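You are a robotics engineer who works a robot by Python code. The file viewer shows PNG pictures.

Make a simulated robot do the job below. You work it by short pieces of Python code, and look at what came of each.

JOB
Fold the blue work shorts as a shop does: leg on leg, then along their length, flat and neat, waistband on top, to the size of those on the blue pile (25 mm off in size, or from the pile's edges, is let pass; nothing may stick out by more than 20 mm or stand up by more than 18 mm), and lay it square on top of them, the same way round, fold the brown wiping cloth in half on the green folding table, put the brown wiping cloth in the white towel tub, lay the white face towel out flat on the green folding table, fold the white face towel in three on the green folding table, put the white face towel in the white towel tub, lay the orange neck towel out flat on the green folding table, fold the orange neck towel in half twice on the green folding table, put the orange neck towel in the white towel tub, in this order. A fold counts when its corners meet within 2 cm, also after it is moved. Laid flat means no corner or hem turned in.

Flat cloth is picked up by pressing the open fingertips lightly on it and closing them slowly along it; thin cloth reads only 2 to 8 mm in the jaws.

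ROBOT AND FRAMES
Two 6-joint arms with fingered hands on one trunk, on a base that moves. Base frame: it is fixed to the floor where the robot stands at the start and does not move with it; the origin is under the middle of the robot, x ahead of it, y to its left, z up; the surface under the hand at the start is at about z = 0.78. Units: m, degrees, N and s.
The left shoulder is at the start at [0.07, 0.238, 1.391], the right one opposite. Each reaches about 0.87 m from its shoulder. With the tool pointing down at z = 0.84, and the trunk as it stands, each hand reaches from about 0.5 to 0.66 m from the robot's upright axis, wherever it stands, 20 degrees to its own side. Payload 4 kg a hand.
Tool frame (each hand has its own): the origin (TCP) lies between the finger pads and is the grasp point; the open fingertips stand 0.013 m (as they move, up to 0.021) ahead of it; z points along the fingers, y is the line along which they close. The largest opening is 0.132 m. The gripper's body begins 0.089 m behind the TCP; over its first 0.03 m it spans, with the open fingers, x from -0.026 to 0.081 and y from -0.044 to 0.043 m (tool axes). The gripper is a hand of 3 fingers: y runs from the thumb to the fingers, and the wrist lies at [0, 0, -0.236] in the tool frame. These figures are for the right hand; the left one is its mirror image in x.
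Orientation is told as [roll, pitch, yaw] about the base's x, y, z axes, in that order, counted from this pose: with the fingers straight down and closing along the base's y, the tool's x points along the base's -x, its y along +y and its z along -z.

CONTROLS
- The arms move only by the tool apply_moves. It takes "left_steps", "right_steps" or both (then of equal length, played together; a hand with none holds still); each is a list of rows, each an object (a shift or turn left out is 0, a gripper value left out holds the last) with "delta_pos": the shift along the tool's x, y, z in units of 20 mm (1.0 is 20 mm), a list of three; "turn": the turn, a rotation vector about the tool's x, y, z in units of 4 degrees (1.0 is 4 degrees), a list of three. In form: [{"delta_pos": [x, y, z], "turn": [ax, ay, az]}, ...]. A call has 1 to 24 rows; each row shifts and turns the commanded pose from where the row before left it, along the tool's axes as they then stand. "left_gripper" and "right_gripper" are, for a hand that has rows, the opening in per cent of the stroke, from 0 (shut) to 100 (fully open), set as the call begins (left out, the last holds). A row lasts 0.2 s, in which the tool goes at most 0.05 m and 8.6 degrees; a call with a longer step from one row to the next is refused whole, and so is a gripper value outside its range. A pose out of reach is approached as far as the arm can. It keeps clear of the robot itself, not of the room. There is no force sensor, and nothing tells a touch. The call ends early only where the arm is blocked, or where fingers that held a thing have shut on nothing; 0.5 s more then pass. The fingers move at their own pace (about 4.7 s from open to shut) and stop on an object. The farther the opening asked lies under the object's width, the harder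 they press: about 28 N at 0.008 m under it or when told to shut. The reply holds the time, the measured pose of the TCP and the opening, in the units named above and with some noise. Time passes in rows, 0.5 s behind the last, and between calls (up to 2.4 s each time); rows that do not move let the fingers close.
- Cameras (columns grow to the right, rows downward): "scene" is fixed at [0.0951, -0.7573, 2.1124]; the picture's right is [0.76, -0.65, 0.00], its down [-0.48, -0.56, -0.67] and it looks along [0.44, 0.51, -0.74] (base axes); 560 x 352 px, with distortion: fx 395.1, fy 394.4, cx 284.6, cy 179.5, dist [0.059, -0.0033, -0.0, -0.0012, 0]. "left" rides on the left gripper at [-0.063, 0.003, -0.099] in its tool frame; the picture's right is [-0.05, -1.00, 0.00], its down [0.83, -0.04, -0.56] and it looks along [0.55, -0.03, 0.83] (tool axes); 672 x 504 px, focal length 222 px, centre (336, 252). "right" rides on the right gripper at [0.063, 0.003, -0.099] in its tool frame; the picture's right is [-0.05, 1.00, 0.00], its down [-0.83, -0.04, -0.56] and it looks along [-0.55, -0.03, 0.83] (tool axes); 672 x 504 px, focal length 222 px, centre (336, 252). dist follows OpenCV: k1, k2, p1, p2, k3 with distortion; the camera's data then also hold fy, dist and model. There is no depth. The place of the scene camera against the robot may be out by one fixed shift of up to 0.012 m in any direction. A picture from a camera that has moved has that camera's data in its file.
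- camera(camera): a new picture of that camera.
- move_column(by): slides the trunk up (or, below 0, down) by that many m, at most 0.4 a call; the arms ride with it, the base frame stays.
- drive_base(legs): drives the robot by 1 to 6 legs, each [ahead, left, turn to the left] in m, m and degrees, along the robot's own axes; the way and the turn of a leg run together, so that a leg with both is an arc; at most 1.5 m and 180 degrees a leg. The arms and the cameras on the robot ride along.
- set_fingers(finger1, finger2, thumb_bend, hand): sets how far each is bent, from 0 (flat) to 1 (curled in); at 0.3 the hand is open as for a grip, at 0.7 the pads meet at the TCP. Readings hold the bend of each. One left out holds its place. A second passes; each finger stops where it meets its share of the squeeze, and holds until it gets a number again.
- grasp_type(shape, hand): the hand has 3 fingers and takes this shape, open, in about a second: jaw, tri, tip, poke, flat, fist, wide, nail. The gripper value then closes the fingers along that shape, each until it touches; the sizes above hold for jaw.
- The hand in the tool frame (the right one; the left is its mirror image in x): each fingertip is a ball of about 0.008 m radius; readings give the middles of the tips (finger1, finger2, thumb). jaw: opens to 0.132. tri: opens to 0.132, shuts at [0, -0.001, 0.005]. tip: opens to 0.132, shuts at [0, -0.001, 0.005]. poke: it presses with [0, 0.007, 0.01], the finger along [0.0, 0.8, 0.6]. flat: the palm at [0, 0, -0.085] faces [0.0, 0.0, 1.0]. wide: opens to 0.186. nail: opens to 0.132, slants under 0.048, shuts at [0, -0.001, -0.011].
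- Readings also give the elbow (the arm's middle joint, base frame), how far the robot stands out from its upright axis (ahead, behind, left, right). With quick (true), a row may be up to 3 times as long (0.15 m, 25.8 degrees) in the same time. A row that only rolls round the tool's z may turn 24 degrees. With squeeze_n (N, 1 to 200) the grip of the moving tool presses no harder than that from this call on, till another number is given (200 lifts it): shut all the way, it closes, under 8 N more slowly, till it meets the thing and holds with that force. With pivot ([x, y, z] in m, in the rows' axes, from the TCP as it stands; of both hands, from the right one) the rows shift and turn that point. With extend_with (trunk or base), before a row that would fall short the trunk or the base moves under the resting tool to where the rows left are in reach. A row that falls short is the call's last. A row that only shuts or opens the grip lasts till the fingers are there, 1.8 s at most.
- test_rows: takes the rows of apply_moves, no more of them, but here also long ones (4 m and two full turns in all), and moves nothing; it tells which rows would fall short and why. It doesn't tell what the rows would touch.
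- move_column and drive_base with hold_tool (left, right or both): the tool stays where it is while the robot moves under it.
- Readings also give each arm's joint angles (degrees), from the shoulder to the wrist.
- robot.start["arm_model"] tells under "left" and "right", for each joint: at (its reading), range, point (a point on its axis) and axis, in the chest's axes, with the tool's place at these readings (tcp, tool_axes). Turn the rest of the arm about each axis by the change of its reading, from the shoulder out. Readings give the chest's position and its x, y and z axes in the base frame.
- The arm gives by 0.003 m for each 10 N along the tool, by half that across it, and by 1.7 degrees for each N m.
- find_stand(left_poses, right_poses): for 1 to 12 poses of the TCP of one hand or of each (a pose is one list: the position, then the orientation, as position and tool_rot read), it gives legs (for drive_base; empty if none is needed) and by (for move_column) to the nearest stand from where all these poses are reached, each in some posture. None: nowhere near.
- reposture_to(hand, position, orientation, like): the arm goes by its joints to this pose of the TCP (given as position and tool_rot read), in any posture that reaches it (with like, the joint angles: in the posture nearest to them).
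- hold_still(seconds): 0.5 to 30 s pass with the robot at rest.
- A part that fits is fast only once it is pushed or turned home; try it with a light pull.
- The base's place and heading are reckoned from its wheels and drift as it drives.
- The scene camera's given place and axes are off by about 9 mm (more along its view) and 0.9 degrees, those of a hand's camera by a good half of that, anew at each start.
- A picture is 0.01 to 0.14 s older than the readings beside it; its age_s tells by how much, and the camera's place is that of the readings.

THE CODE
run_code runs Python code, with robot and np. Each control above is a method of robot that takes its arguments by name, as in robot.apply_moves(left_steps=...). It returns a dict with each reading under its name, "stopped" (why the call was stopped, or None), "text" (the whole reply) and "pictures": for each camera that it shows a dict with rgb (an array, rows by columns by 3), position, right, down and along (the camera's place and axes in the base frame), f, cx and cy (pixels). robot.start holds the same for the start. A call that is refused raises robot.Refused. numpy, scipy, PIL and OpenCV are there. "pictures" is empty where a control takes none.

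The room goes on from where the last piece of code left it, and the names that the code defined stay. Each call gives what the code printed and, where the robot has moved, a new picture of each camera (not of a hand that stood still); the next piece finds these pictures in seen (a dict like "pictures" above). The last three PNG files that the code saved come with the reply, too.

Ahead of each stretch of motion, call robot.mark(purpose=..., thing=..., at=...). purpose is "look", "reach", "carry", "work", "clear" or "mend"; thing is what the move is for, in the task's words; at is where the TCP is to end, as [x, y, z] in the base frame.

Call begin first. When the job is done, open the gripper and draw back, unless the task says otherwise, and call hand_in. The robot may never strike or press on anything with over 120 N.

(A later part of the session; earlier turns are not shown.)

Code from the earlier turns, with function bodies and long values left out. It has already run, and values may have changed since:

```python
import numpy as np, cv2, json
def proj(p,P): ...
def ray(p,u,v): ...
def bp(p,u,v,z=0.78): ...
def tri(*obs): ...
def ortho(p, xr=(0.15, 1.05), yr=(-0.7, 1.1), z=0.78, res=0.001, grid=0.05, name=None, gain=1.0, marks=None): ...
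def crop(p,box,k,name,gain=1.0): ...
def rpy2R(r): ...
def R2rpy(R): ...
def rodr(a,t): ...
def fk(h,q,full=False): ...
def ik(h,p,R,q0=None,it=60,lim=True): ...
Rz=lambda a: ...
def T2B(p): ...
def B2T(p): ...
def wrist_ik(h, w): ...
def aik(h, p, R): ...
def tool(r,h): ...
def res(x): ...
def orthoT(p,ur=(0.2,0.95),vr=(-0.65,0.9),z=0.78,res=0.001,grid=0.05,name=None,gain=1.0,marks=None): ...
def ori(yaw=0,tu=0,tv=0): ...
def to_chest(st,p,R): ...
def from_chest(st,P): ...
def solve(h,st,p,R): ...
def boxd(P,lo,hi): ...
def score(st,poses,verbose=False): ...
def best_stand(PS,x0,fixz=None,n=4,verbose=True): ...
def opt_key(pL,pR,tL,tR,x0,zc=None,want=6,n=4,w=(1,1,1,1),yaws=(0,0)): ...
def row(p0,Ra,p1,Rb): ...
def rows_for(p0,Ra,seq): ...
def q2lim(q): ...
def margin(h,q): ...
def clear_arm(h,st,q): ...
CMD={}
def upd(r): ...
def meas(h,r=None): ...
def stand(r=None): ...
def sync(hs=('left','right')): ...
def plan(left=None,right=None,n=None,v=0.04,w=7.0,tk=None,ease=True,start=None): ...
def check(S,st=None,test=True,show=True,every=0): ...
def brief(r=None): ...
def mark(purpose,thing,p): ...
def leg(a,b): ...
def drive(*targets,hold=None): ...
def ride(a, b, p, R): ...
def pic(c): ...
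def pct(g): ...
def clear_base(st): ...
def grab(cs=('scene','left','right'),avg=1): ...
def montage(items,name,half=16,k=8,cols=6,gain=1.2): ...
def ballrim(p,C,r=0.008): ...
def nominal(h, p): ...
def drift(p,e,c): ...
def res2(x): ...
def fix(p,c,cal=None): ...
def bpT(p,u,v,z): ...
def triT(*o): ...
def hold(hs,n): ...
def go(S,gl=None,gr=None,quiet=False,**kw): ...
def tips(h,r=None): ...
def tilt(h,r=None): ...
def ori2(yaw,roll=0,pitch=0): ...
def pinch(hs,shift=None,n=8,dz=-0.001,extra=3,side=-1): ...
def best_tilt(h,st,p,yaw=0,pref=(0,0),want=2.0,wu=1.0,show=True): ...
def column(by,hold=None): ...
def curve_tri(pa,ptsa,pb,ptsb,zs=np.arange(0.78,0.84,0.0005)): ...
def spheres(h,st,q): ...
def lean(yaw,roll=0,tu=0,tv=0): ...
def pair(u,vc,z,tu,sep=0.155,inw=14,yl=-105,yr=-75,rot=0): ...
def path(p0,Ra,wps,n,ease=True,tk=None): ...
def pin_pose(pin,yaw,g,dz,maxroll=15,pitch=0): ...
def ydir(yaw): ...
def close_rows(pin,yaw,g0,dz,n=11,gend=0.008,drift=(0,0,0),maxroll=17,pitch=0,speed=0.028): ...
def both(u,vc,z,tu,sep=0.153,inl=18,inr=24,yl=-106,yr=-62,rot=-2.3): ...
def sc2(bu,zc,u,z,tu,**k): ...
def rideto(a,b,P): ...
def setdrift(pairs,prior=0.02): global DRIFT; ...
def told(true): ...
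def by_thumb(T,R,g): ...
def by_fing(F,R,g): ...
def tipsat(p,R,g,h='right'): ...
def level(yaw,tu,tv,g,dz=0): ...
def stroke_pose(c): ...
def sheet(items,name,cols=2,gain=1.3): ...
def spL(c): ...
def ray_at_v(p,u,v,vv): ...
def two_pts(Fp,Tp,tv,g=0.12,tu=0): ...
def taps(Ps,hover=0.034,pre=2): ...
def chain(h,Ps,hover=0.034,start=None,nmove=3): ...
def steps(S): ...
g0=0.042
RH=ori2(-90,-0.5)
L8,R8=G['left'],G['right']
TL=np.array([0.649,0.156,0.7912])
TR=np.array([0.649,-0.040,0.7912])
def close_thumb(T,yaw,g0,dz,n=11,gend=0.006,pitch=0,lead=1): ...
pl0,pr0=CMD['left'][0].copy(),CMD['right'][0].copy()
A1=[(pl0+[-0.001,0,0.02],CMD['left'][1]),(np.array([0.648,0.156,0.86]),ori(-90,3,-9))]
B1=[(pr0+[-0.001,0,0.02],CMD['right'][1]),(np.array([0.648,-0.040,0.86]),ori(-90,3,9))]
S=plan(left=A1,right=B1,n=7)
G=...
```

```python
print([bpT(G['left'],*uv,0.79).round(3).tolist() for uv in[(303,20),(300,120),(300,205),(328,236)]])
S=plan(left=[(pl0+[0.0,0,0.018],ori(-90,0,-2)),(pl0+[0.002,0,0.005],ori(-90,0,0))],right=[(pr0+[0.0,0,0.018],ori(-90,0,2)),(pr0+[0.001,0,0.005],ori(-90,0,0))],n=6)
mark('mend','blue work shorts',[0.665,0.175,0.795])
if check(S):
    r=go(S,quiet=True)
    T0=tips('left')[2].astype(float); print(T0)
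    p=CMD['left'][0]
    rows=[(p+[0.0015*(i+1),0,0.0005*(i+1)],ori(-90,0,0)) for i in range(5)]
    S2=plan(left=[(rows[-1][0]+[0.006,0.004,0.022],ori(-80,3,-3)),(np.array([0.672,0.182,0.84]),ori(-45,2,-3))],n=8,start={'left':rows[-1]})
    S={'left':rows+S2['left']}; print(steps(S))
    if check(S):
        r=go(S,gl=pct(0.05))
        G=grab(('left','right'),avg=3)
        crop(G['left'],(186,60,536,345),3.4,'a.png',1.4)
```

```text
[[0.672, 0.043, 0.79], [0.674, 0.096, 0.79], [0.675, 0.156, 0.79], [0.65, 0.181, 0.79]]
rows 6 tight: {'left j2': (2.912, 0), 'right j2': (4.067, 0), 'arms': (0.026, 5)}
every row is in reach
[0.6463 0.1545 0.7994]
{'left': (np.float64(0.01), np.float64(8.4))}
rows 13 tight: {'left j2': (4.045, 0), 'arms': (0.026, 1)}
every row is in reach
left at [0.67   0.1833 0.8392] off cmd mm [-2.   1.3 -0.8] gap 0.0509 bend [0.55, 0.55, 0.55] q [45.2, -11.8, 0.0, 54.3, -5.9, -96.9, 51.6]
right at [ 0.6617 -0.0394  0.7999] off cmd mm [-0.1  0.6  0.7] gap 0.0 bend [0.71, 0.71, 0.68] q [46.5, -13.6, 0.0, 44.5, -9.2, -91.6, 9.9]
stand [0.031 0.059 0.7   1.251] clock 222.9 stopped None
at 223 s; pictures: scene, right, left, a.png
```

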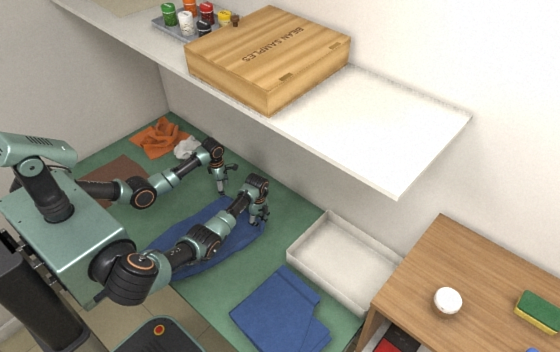

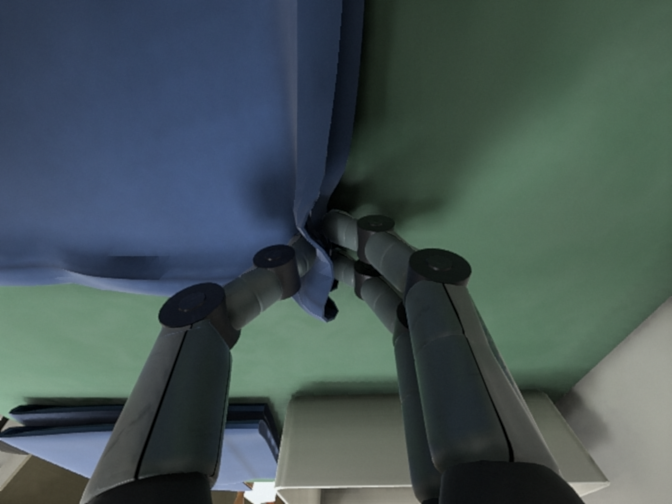

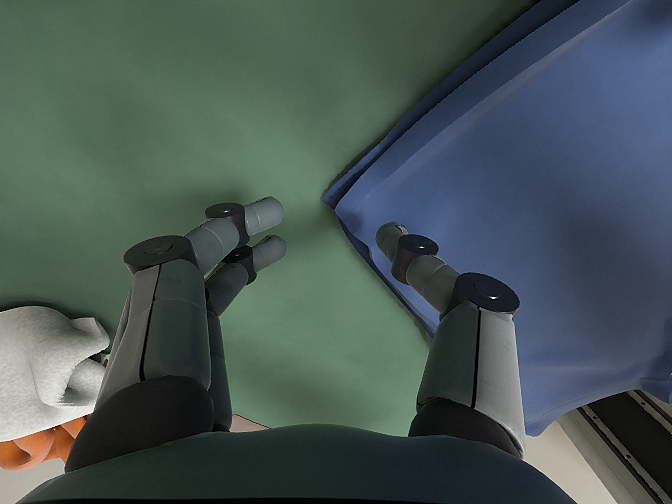

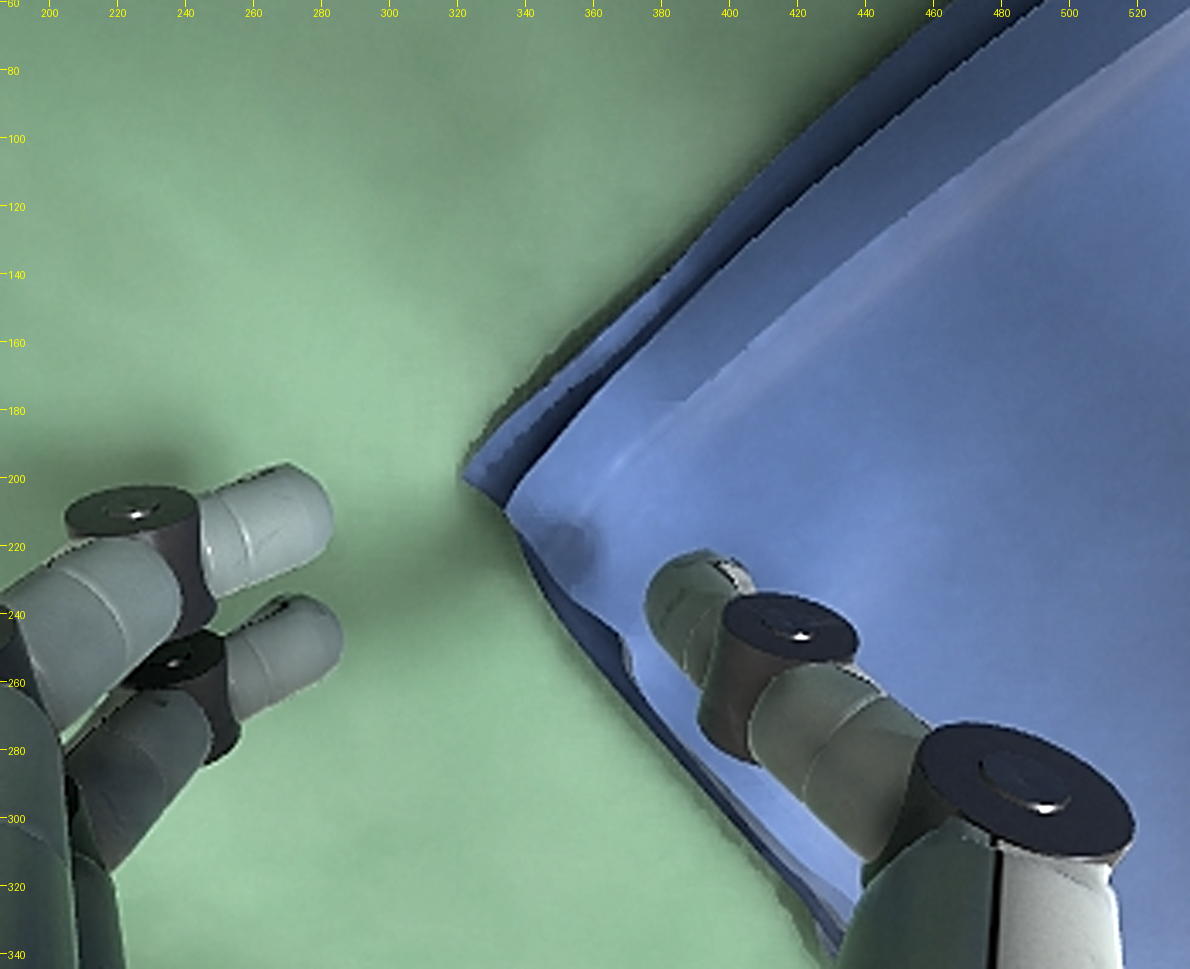

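```python
L9=G['left']
for z in(0.786,0.795,0.805): print(z,[bpT(L9,*uv,z).round(4).tolist() for uv in[(322,200),(335,210),(350,241),(385,287),(380,143)]])
yawL=-28
TL=np.array([0.645,0.163,0.7912]); g1=0.046
d=ydir(yawL); print(d,'fingers start',TL+d*(g1+0.017))
```

```text
0.786 [[0.6782, 0.1849, 0.786], [0.6661, 0.183, 0.786], [0.6385, 0.1916, 0.786], [0.5803, 0.1985, 0.786], [0.6802, 0.1307, 0.786]]
0.795 [[0.6799, 0.1827, 0.795], [0.6685, 0.1809, 0.795], [0.6424, 0.189, 0.795], [0.5875, 0.1955, 0.795], [0.6818, 0.1315, 0.795]]
0.805 [[0.6818, 0.1802, 0.805], [0.6712, 0.1785, 0.805], [0.6468, 0.1861, 0.805], [0.5955, 0.1922, 0.805], [0.6836, 0.1325, 0.805]]
[0.46947156 0.88294759 0.        ] fingers start [0.67457671 0.2186257  0.7912    ]
at 223 s; pictures: none, as the robot has not moved
```

```python
TL=np.array([0.640,0.158,0.7912]); dzf=0.0036
Pg=close_thumb(TL,yawL,g1,dzf,n=1,lead=3)[0]
S=plan(left=[(Pg[0]+[0,0,0.02],Pg[1]),(Pg[0]+[0,0,0.003],Pg[1])],n=5); S['left']+=[Pg,Pg]
print(steps(S))
if check(S):
    r=go(S,gl=pct(g1)); print(tips('left'))
    G=grab(('left',),avg=2); crop(G['left'],(236,150,456,315),4,'a.png',1.4)
```

```text
{'left': (np.float64(0.014), np.float64(5.7))}
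rows 7 tight: {'left j2': (5.496, 1)}
every row is in reach
left at [0.6532 0.1872 0.7962] off cmd mm [-1.6  1.3  2.2] gap 0.047 bend [0.56, 0.56, 0.56] q [44.6, -11.1, 0.0, 47.6, -5.7, -93.1, 68.8]
right at [ 0.661  -0.0392  0.8001] off cmd mm [-0.8  0.8  0.9] gap 0.0 bend [0.71, 0.71, 0.68] q [46.6, -13.5, 0.0, 44.2, -9.2, -91.4, 10.0]
stand [0.03  0.059 0.7   1.251] clock 224.8 stopped None
[[0.6778 0.2082 0.79  ]
 [0.6576 0.2201 0.7907]
 [0.6383 0.1588 0.7938]]
at 225 s; pictures: scene, left, a.png
```

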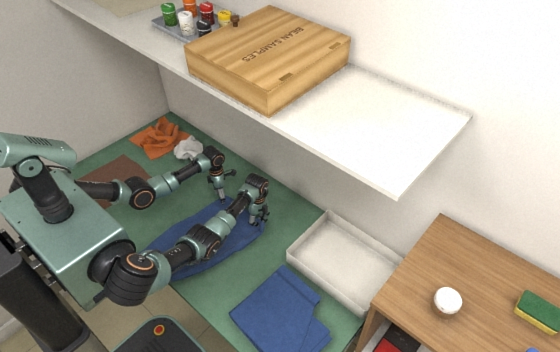

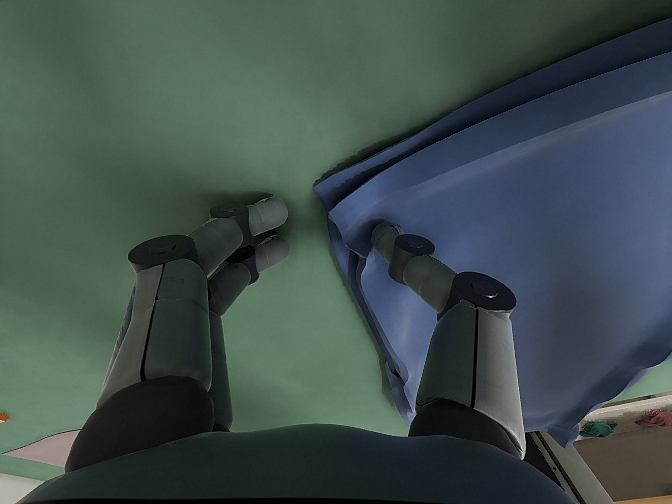

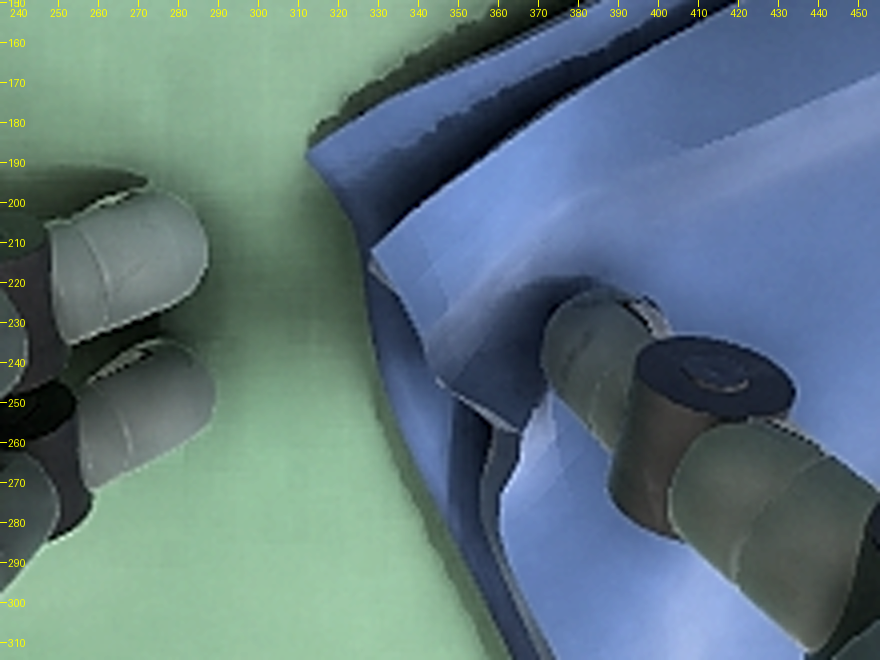

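```python
S={'left':close_thumb(TL,yawL,g1,0.0042,n=11)}
if check(S):
    r=go(S,gl=0); print(tips('left'))
    G=grab(('left',),avg=2); crop(G['left'],(236,150,456,315),4,'a.png',1.4)
    pl0=CMD['left'][0].copy(); print(pl0)
    A1=[(pl0+[-0.001,0,0.02],CMD['left'][1]),(pl0+[-0.008,-0.002,0.066],ori(yawL,3,-7))]
    B1=[(pr0+[-0.001,0,0.02],CMD['right'][1]),(np.array([0.650,-0.040,0.86]),ori(-90,3,9))]
    S=plan(left=A1,right=B1,n=6)
    if check(S):
        mark('work','blue work shorts',[0.32,0.06,0.81])
        r=go(S)
        G=grab(avg=3)
        crop(G['left'],(186,0,536,345),3,'b.png',1.4)
        crop(G['right'],(186,0,486,345),3,'c.png',1.8)
```

```text
rows 11 tight: {'left j2': (6.072, 4)}
every row is in reach
left at [0.6459 0.1713 0.797 ] off cmd mm [0.3 2.7 3.3] gap 0.0006 bend [0.7, 0.69, 0.69] q [44.7, -10.9, 0.0, 47.4, -0.9, -94.4, 69.3]
right at [ 0.6611 -0.0392  0.8003] off cmd mm [-0.7  0.8  1.1] gap 0.0 bend [0.71, 0.71, 0.68] q [46.6, -13.5, 0.0, 44.2, -9.2, -91.5, 9.9]
stand [0.03  0.059 0.7   1.251] clock 227.5 stopped None
[[0.6595 0.1715 0.79  ]
 [0.6401 0.1847 0.7897]
 [0.6405 0.161  0.7941]]
[0.64559774 0.16852782 0.79366583]
rows 6 tight: {'left j2': (2.109, 5), 'right j2': (3.753, 2), 'left j5': (11.447, 5)}
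every row is in reach
left at [0.6363 0.1668 0.8582] off cmd mm [-1.3  0.2 -1.5] gap 0.0 bend [0.71, 0.71, 0.7] q [37.7, -13.6, 0.0, 70.3, -4.4, -104.5, 68.0]
right at [ 0.6508 -0.0395  0.8596] off cmd mm [ 0.8  0.5 -0.4] gap 0.0 bend [0.71, 0.71, 0.68] q [40.1, -11.7, 0.0, 66.6, -0.4, -102.9, 7.5]
stand [0.031 0.059 0.7   1.251] clock 229.9 stopped None
at 230 s; pictures: scene, right, left, a.png, b.png, c.png
```

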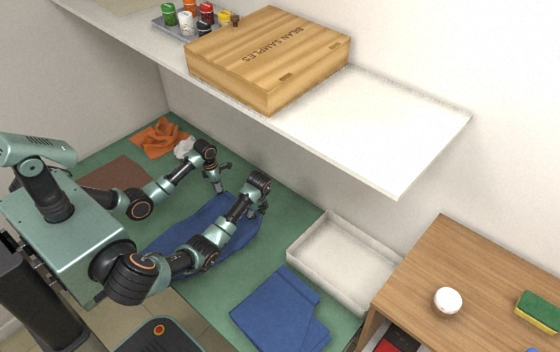

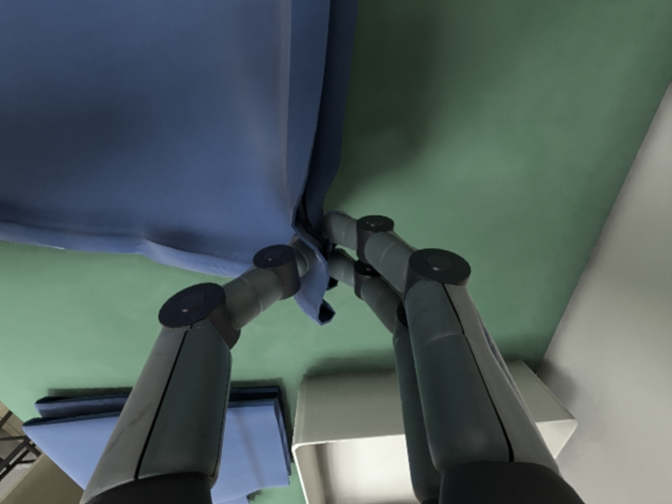

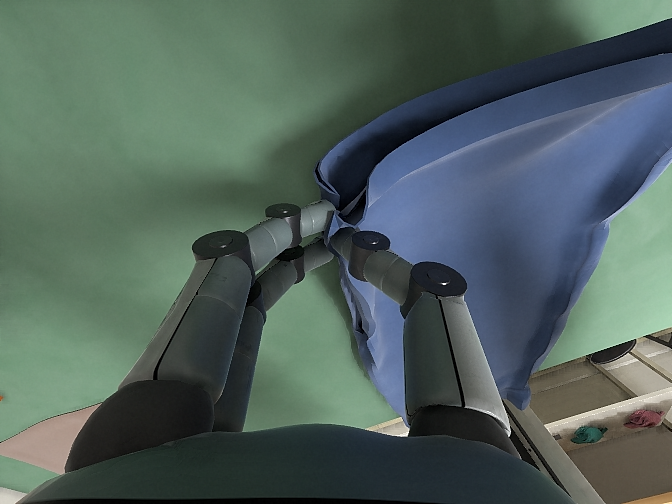

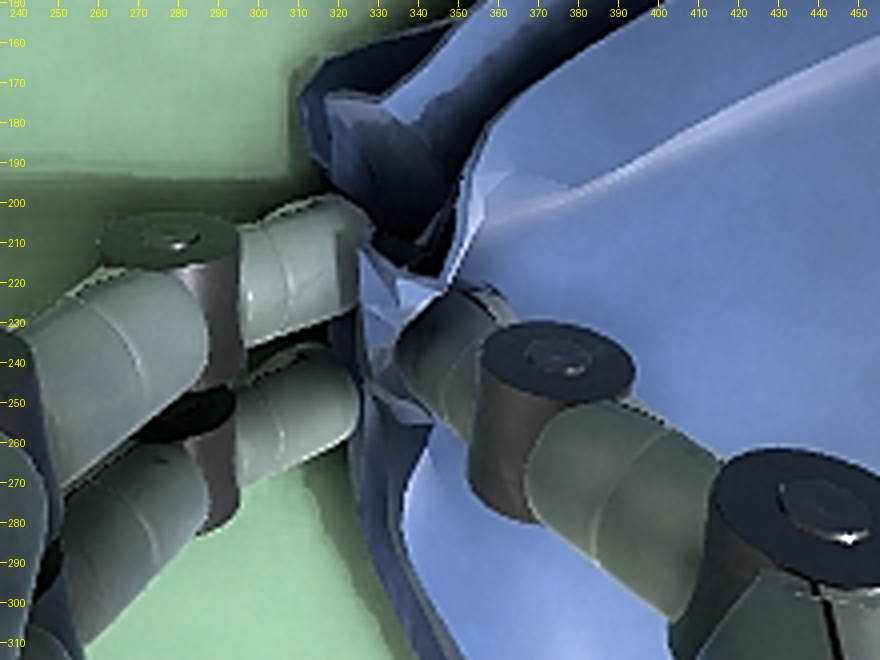

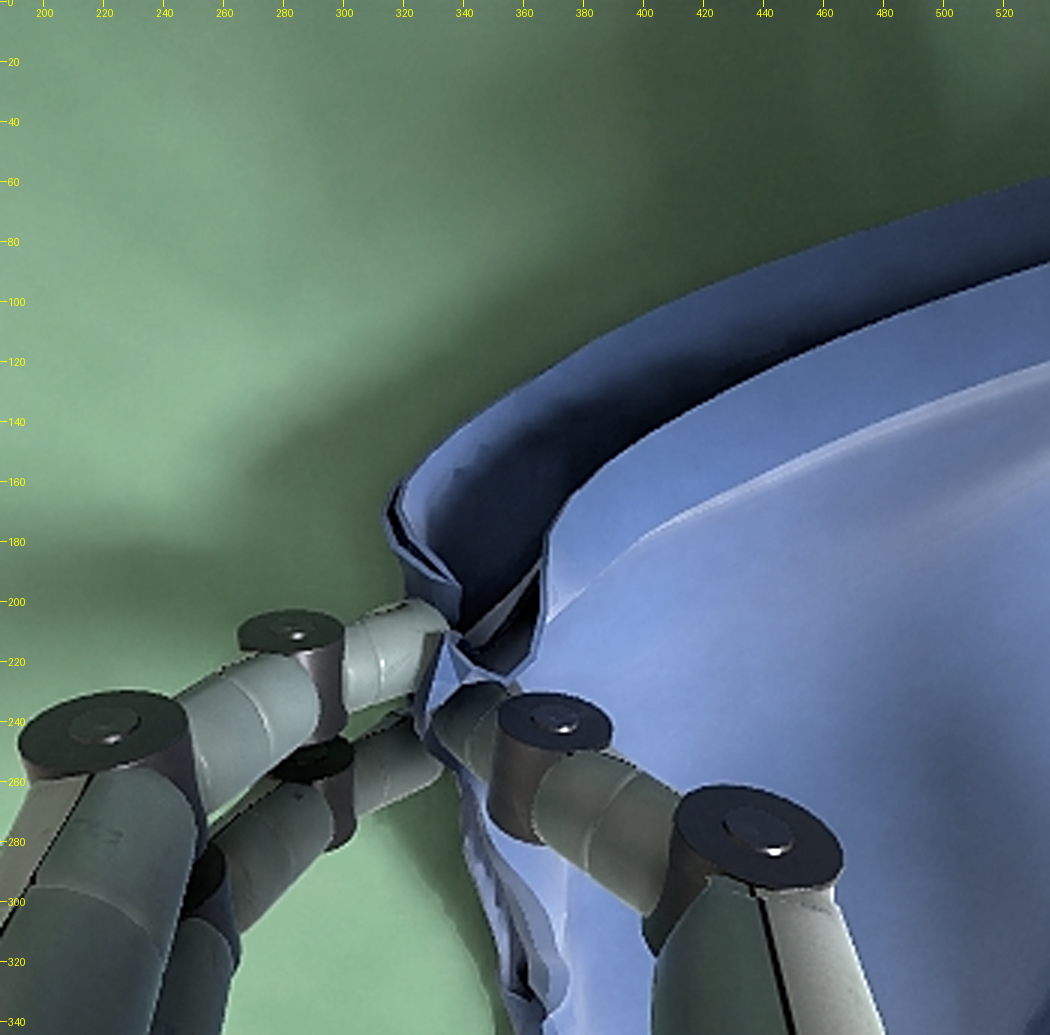

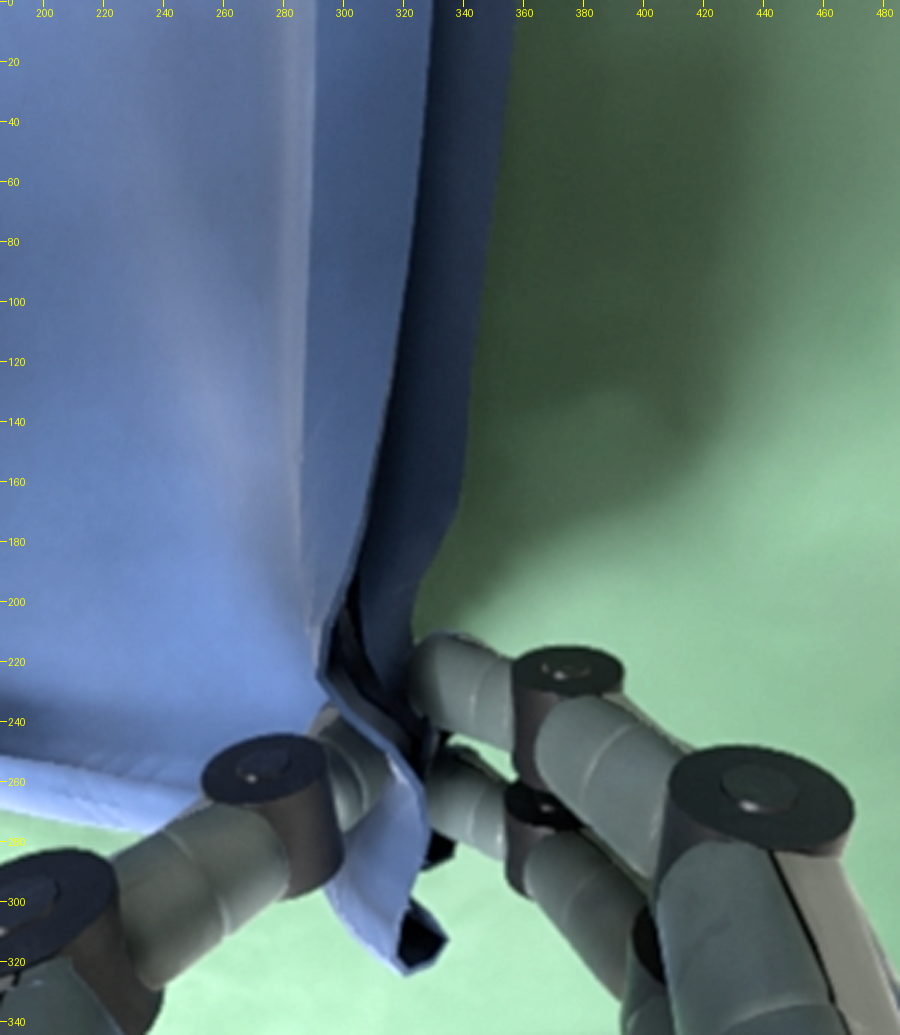

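```python
b=stand(); b[0]-=0.305; b[2]=0.7
drive(b)
G=grab(avg=3)
crop(G['scene'],(110,180,270,320),6,'a.png',1.6)
orthoT(G['scene'],(0.15,0.65),(-0.15,0.3),0.79,0.0006,0.05,'b.png',1.4)
```

```text
legs [[-0.305, 0.004, 0.0]] took 2.0
left at [0.3329 0.1629 0.8595] off cmd mm [0. 0. 0.] gap 0.0 bend [0.71, 0.71, 0.7] q [37.6, -13.5, 0.0, 70.1, -4.3, -103.7, 67.9]
right at [ 0.3447 -0.0437  0.8603] off cmd mm [0. 0. 0.] gap 0.0 bend [0.71, 0.71, 0.68] q [40.3, -11.6, 0.0, 66.0, -0.3, -102.5, 7.5]
stand [-0.277  0.059  0.     1.251] clock 231.9 stopped None
at 232 s; pictures: scene, right, left, a.png, b.png
```

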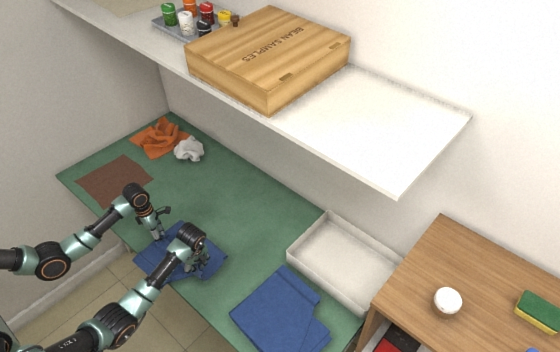

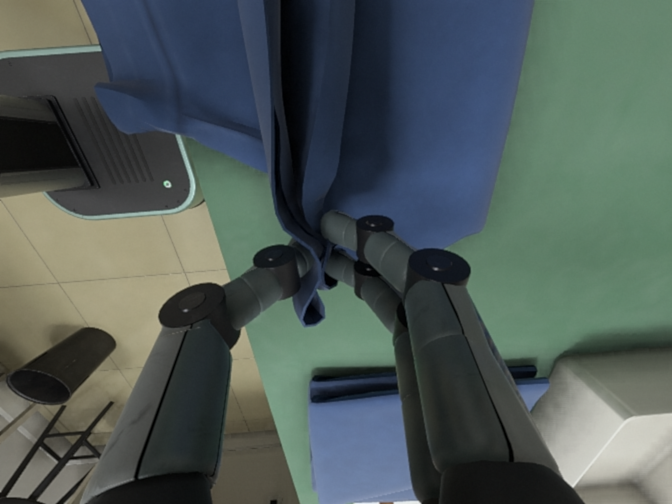

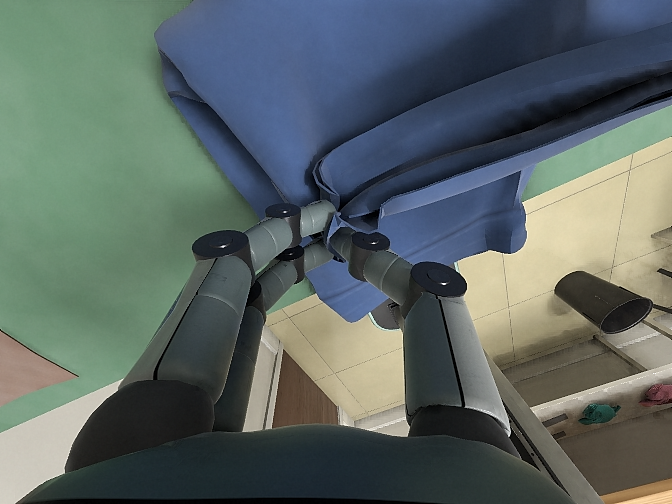

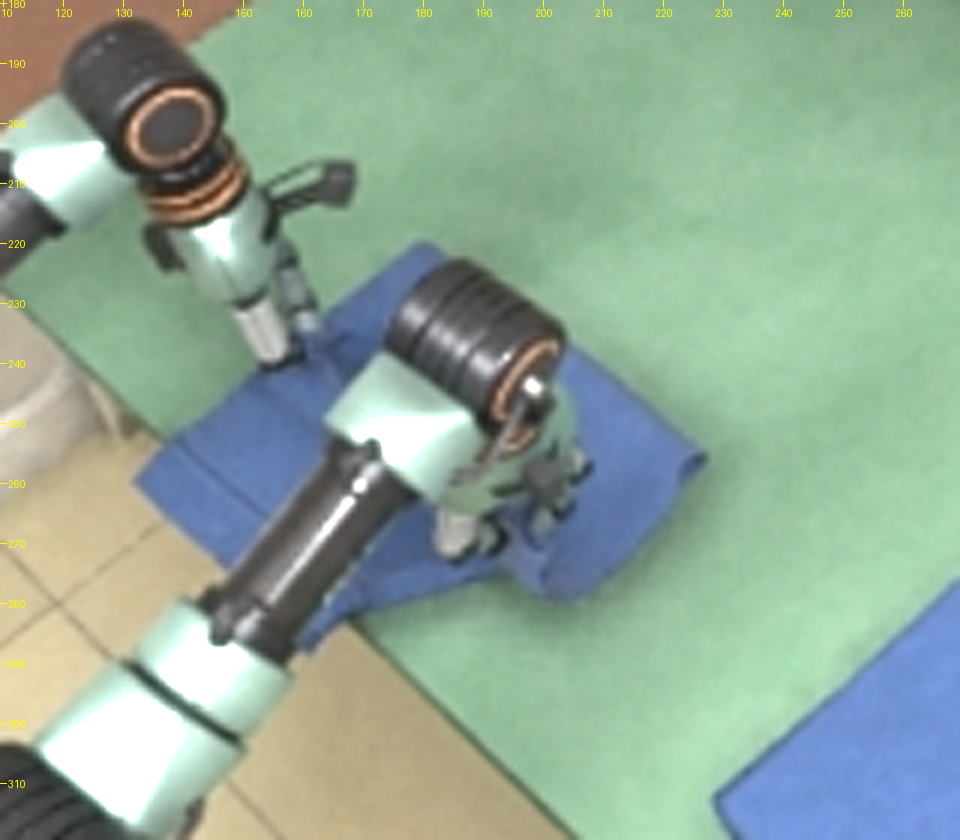

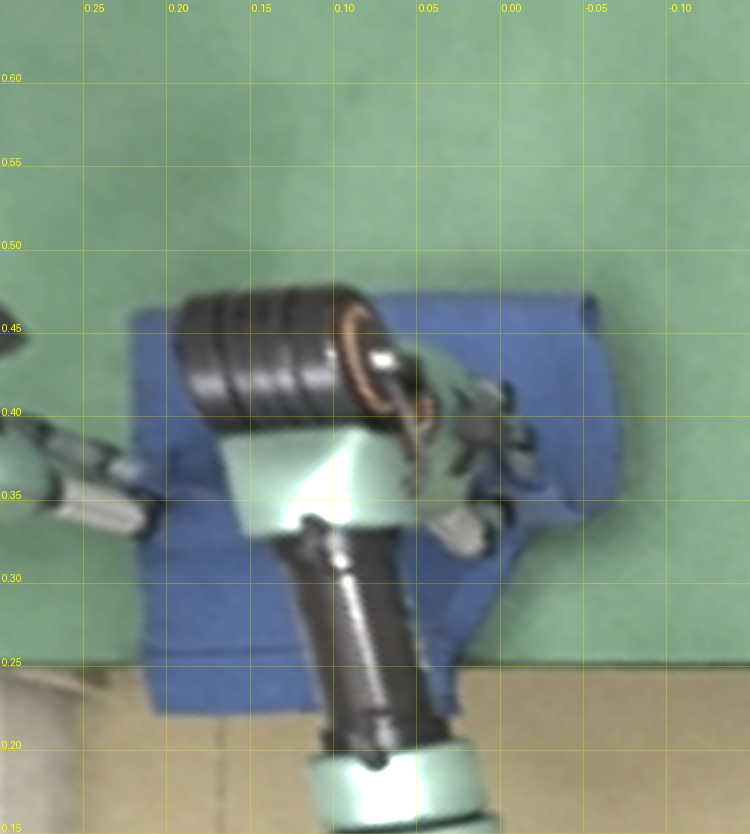

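```python
def hemP(u,z,tu,inl):
    return (np.array([u+0.002,0.165,z]),ori(yawL,tu,-inl)),(np.array([u,-0.042,z]),ori(-90,tu,inl))
K=[hemP(0.405,0.915,18,10),hemP(0.465,0.925,30,10)]
S=plan(left=[k[0] for k in K],right=[k[1] for k in K],n=7)
K2=[hemP(0.42,0.893,24,11),hemP(0.365,0.843,13,13),hemP(0.325,0.812,5,14)]
S2=plan(left=[k[0] for k in K2],right=[k[1] for k in K2],n=10,start={h:S[h][-1] for h in S})
S={h:S[h]+S2[h] for h in S}; print(steps(S))
if check(S,every=4):
    r=go(S)
    G=grab(avg=3)
    crop(G['scene'],(110,180,270,320),6,'a.png',1.6)
    orthoT(G['scene'],(0.15,0.65),(-0.15,0.3),0.80,0.0006,0.05,'b.png',1.4)
```

```text
{'left': (np.float64(0.029), np.float64(5.2)), 'right': (np.float64(0.026), np.float64(5.1))}
0 left [0.343 0.163 0.87 ] [  39.  -13.   70.   -3. -103.   68.]
0 right [ 0.352 -0.043  0.871] [  41.  -12.   66.   -0. -101.    7.]
4 left [0.434 0.165 0.922] [ 45. -11.  65.  -0. -86.  68.]
4 right [ 0.433 -0.042  0.922] [ 45. -12.  66.  -1. -86.   6.]
8 left [0.446 0.165 0.911] [ 44. -11.  65.  -0. -80.  67.]
8 right [ 0.444 -0.042  0.911] [ 43. -12.  65.  -1. -81.   6.]
12 left [0.377 0.165 0.851] [ 37. -10.  69.   3. -90.  67.]
12 right [ 0.375 -0.042  0.851] [ 36. -11.  69.   2. -90.   6.]
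16 left [0.327 0.165 0.812] [ 34.  -9.  68.   6. -96.  68.]
16 right [ 0.325 -0.042  0.812] [ 33. -10.  68.   5. -96.   6.]
rows 17 tight: {'left j2': (2.517, 0), 'right j2': (3.963, 16)}
every row is in reach
left at [0.3296 0.165  0.8116] off cmd mm [ 2.6 -0.  -0.4] gap 0.0 bend [0.71, 0.71, 0.7] q [32.6, -9.6, 0.0, 69.9, 5.6, -96.4, 67.4]
right at [ 0.3262 -0.0416  0.811 ] off cmd mm [ 1.2  0.4 -1. ] gap 0.0 bend [0.71, 0.71, 0.68] q [31.9, -9.9, 0.0, 71.0, 5.2, -96.8, 6.1]
stand [-0.272  0.059  0.1    1.251] clock 236.9 stopped None
at 237 s; pictures: scene, right, left, a.png, b.png
```

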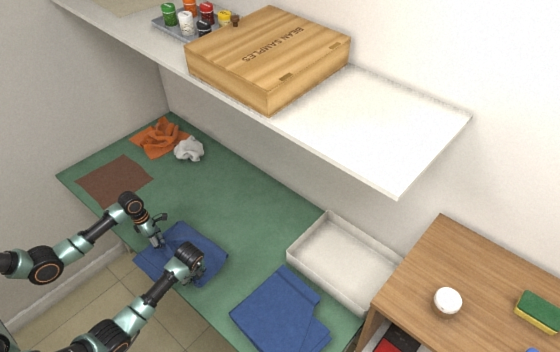

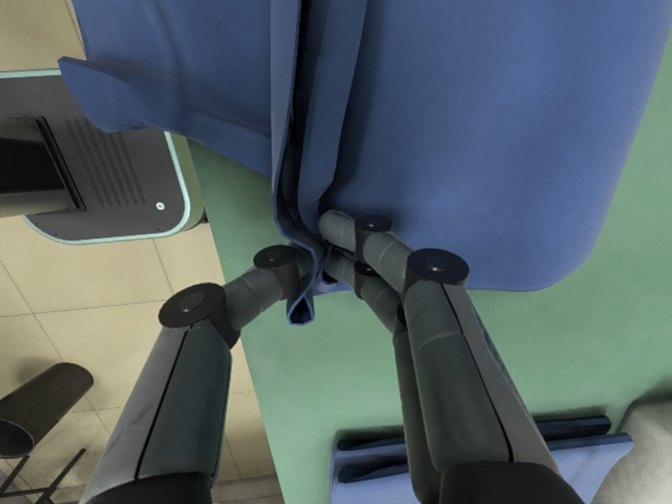

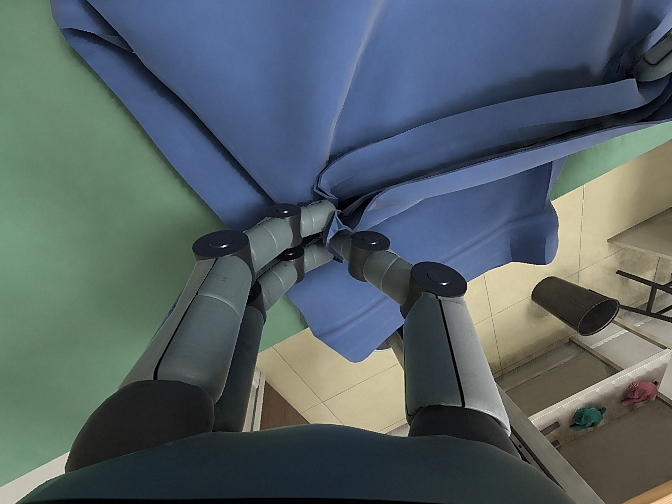

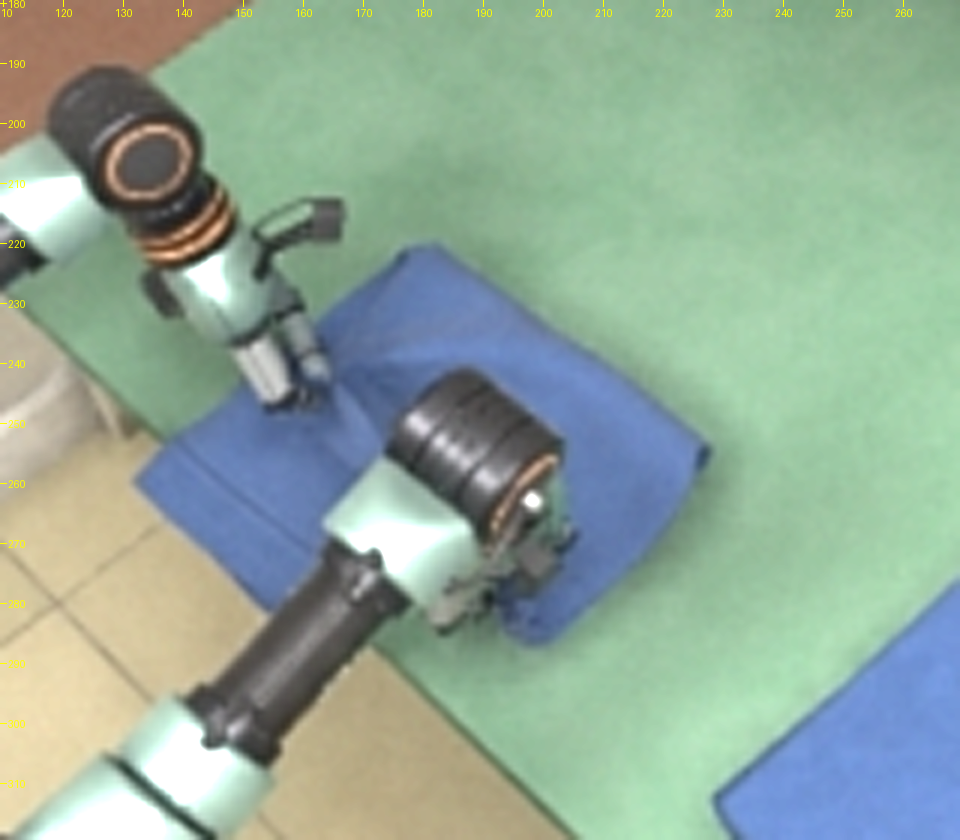

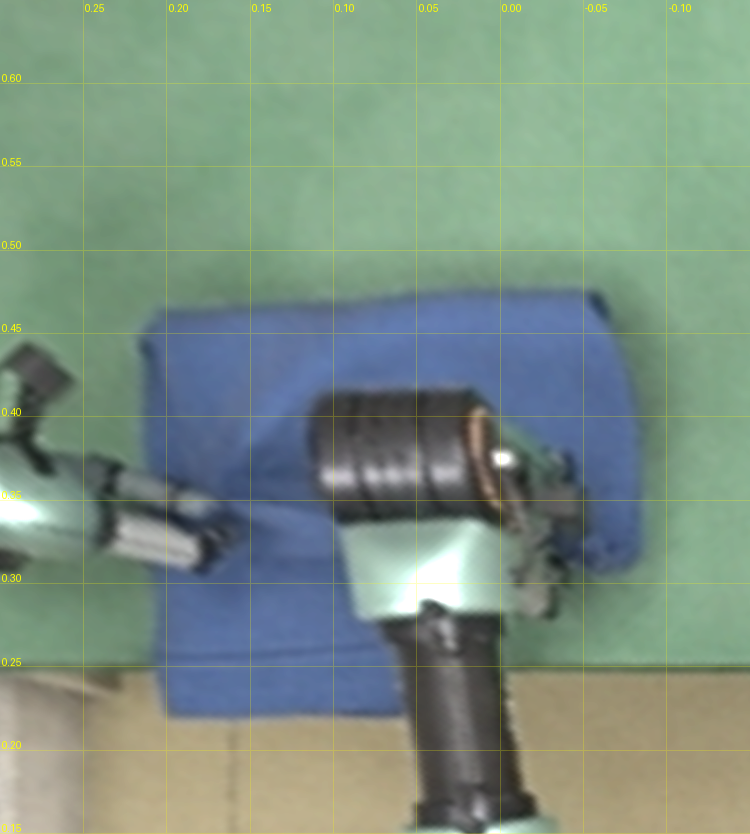

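```python
La,Ra_=G['left'],G['right']
print(B2T(Ra_['position']),B2T(G['scene']['position']))
zs2=np.arange(0.78,0.87,0.0005)
sil=[(182,219.5),(190,226),(200,233),(210,240),(220,248),(228,254),(226,258)]
print(curve_tri(Ra_,[(668,40),(650,95),(625,165),(605,220),(590,258)],G['scene'],sil,zs2))
for z in(0.79,0.80,0.81,0.82,0.83): print(z,[bpT(Ra_,*uv,z).round(3)[:2].tolist() for uv in[(668,40),(625,165),(590,258),(545,290),(470,290)]],[bpT(G['scene'],*uv,z).round(3)[:2].tolist() for uv in[(182,219.5),(205,236.5),(228,254)]])
print([bpT(La,*uv,0.79).round(3).tolist() for uv in[(52,15),(67,42),(140,130),(350,362),(555,250)]])
print([bpT(Ra_,*uv,0.79).round(3).tolist() for uv in[(70,0),(88,58),(105,131)]])
```

```text
[ 0.32370669 -0.00323618  0.91878116] [-0.00306666 -0.76508869  2.12342093]
[[ 0.4673  0.0365  0.816   0.0493]
 [ 0.4676  0.0178  0.816   0.0172]
 [ 0.4677 -0.0102  0.8155  0.0847]
 [ 0.4698 -0.0372  0.8135  0.0518]
 [ 0.4712 -0.0594  0.8115  0.0243]]
0.79 [[0.504, 0.047], [0.503, -0.012], [0.501, -0.071], [0.474, -0.092], [0.419, -0.086]] [[0.469, 0.215], [0.475, 0.078], [0.479, -0.052]]
0.8 [[0.49, 0.043], [0.489, -0.011], [0.487, -0.065], [0.463, -0.085], [0.412, -0.08]] [[0.465, 0.207], [0.471, 0.071], [0.476, -0.057]]
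0.81 [[0.476, 0.039], [0.475, -0.011], [0.473, -0.06], [0.451, -0.079], [0.404, -0.073]] [[0.461, 0.2], [0.468, 0.065], [0.472, -0.063]]
0.82 [[0.462, 0.035], [0.461, -0.01], [0.46, -0.055], [0.439, -0.072], [0.397, -0.067]] [[0.458, 0.193], [0.464, 0.059], [0.468, -0.068]]
0.83 [[0.448, 0.031], [0.448, -0.009], [0.446, -0.05], [0.428, -0.065], [0.389, -0.06]] [[0.454, 0.185], [0.46, 0.052], [0.465, -0.074]]
[[0.457, 0.219, 0.79], [0.449, 0.22, 0.79], [0.414, 0.219, 0.79], [0.212, 0.2, 0.79], [0.218, 0.005, 0.79]]
[[0.228, 0.072, 0.79], [0.226, 0.052, 0.79], [0.222, 0.024, 0.79]]
at 237 s; pictures: none, as the robot has not moved
```

```python
K=[hemP(0.312,0.810,2,16),hemP(0.290,0.810,0,19)]
S=plan(left=[k[0] for k in K],right=[k[1] for k in K],n=9,ease=False)
K2=[((np.array([0.287,0.18,0.84]),ori(yawL-10,2,-20)),(np.array([0.285,-0.05,0.84]),ori(-90,2,20))),((np.array([0.325,0.20,0.895]),ori(-85,8,-16)),(np.array([0.325,-0.06,0.895]),ori(-90,8,16)))]
S2=plan(left=[k[0] for k in K2],right=[k[1] for k in K2],n=10,start={h:S[h][-1] for h in S})
S={h:S[h]+S2[h] for h in S}; print(steps(S))
if check(S,every=6):
    mark('clear','blue work shorts',[0.325,0.07,0.895])
    r=go(S,gl=pct(0.062),gr=pct(0.062))
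    G=grab(avg=3)
    crop(G['scene'],(110,180,270,320),6,'a.png',1.6)
    orthoT(G['left'],(0.15,0.6),(-0.15,0.3),0.80,0.0006,0.05,'b.png',1.1)
    orthoT(G['right'],(0.15,0.6),(-0.15,0.3),0.80,0.0006,0.05,'c.png',1.4)
```

```text
{'left': (np.float64(0.013), np.float64(8.6)), 'right': (np.float64(0.013), np.float64(1.4))}
0 left [0.324 0.165 0.811] [ 33.  -9.  69.   7. -97.  68.]
0 right [ 0.322 -0.042  0.811] [ 32. -10.  70.   6. -97.   6.]
6 left [0.301 0.165 0.81 ] [  30.   -8.   72.   11. -101.   68.]
6 right [ 0.299 -0.042  0.81 ] [  30.   -8.   73.   11. -101.    6.]
12 left [0.288 0.185 0.852] [  28.   -5.   84.   15. -108.   52.]
12 right [ 0.285 -0.051  0.846] [  27.   -7.   84.   14. -107.    8.]
18 left [0.325 0.2   0.895] [  34.   -5.   83.   12. -108.   12.]
18 right [ 0.325 -0.06   0.895] [  33.   -8.   83.    9. -108.    7.]
rows 19 tight: {'left j2': (4.595, 0), 'right j2': (3.861, 0), 'left j5': (5.134, 15), 'right j5': (6.397, 15)}
every row is in reach
left at [0.3267 0.2006 0.8935] off cmd mm [ 1.7  0.6 -1.5] gap 0.0611 bend [0.52, 0.52, 0.51] q [33.6, -5.0, 0.0, 83.8, 12.2, -108.4, 11.9]
right at [ 0.3266 -0.0596  0.8938] off cmd mm [ 1.6  0.4 -1.2] gap 0.0621 bend [0.51, 0.51, 0.51] q [33.5, -7.9, 0.0, 83.8, 9.1, -108.0, 7.6]
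stand [-0.272  0.06   0.1    1.251] clock 241.1 stopped None
at 241 s; pictures: scene, right, left, a.png, b.png, c.png
```

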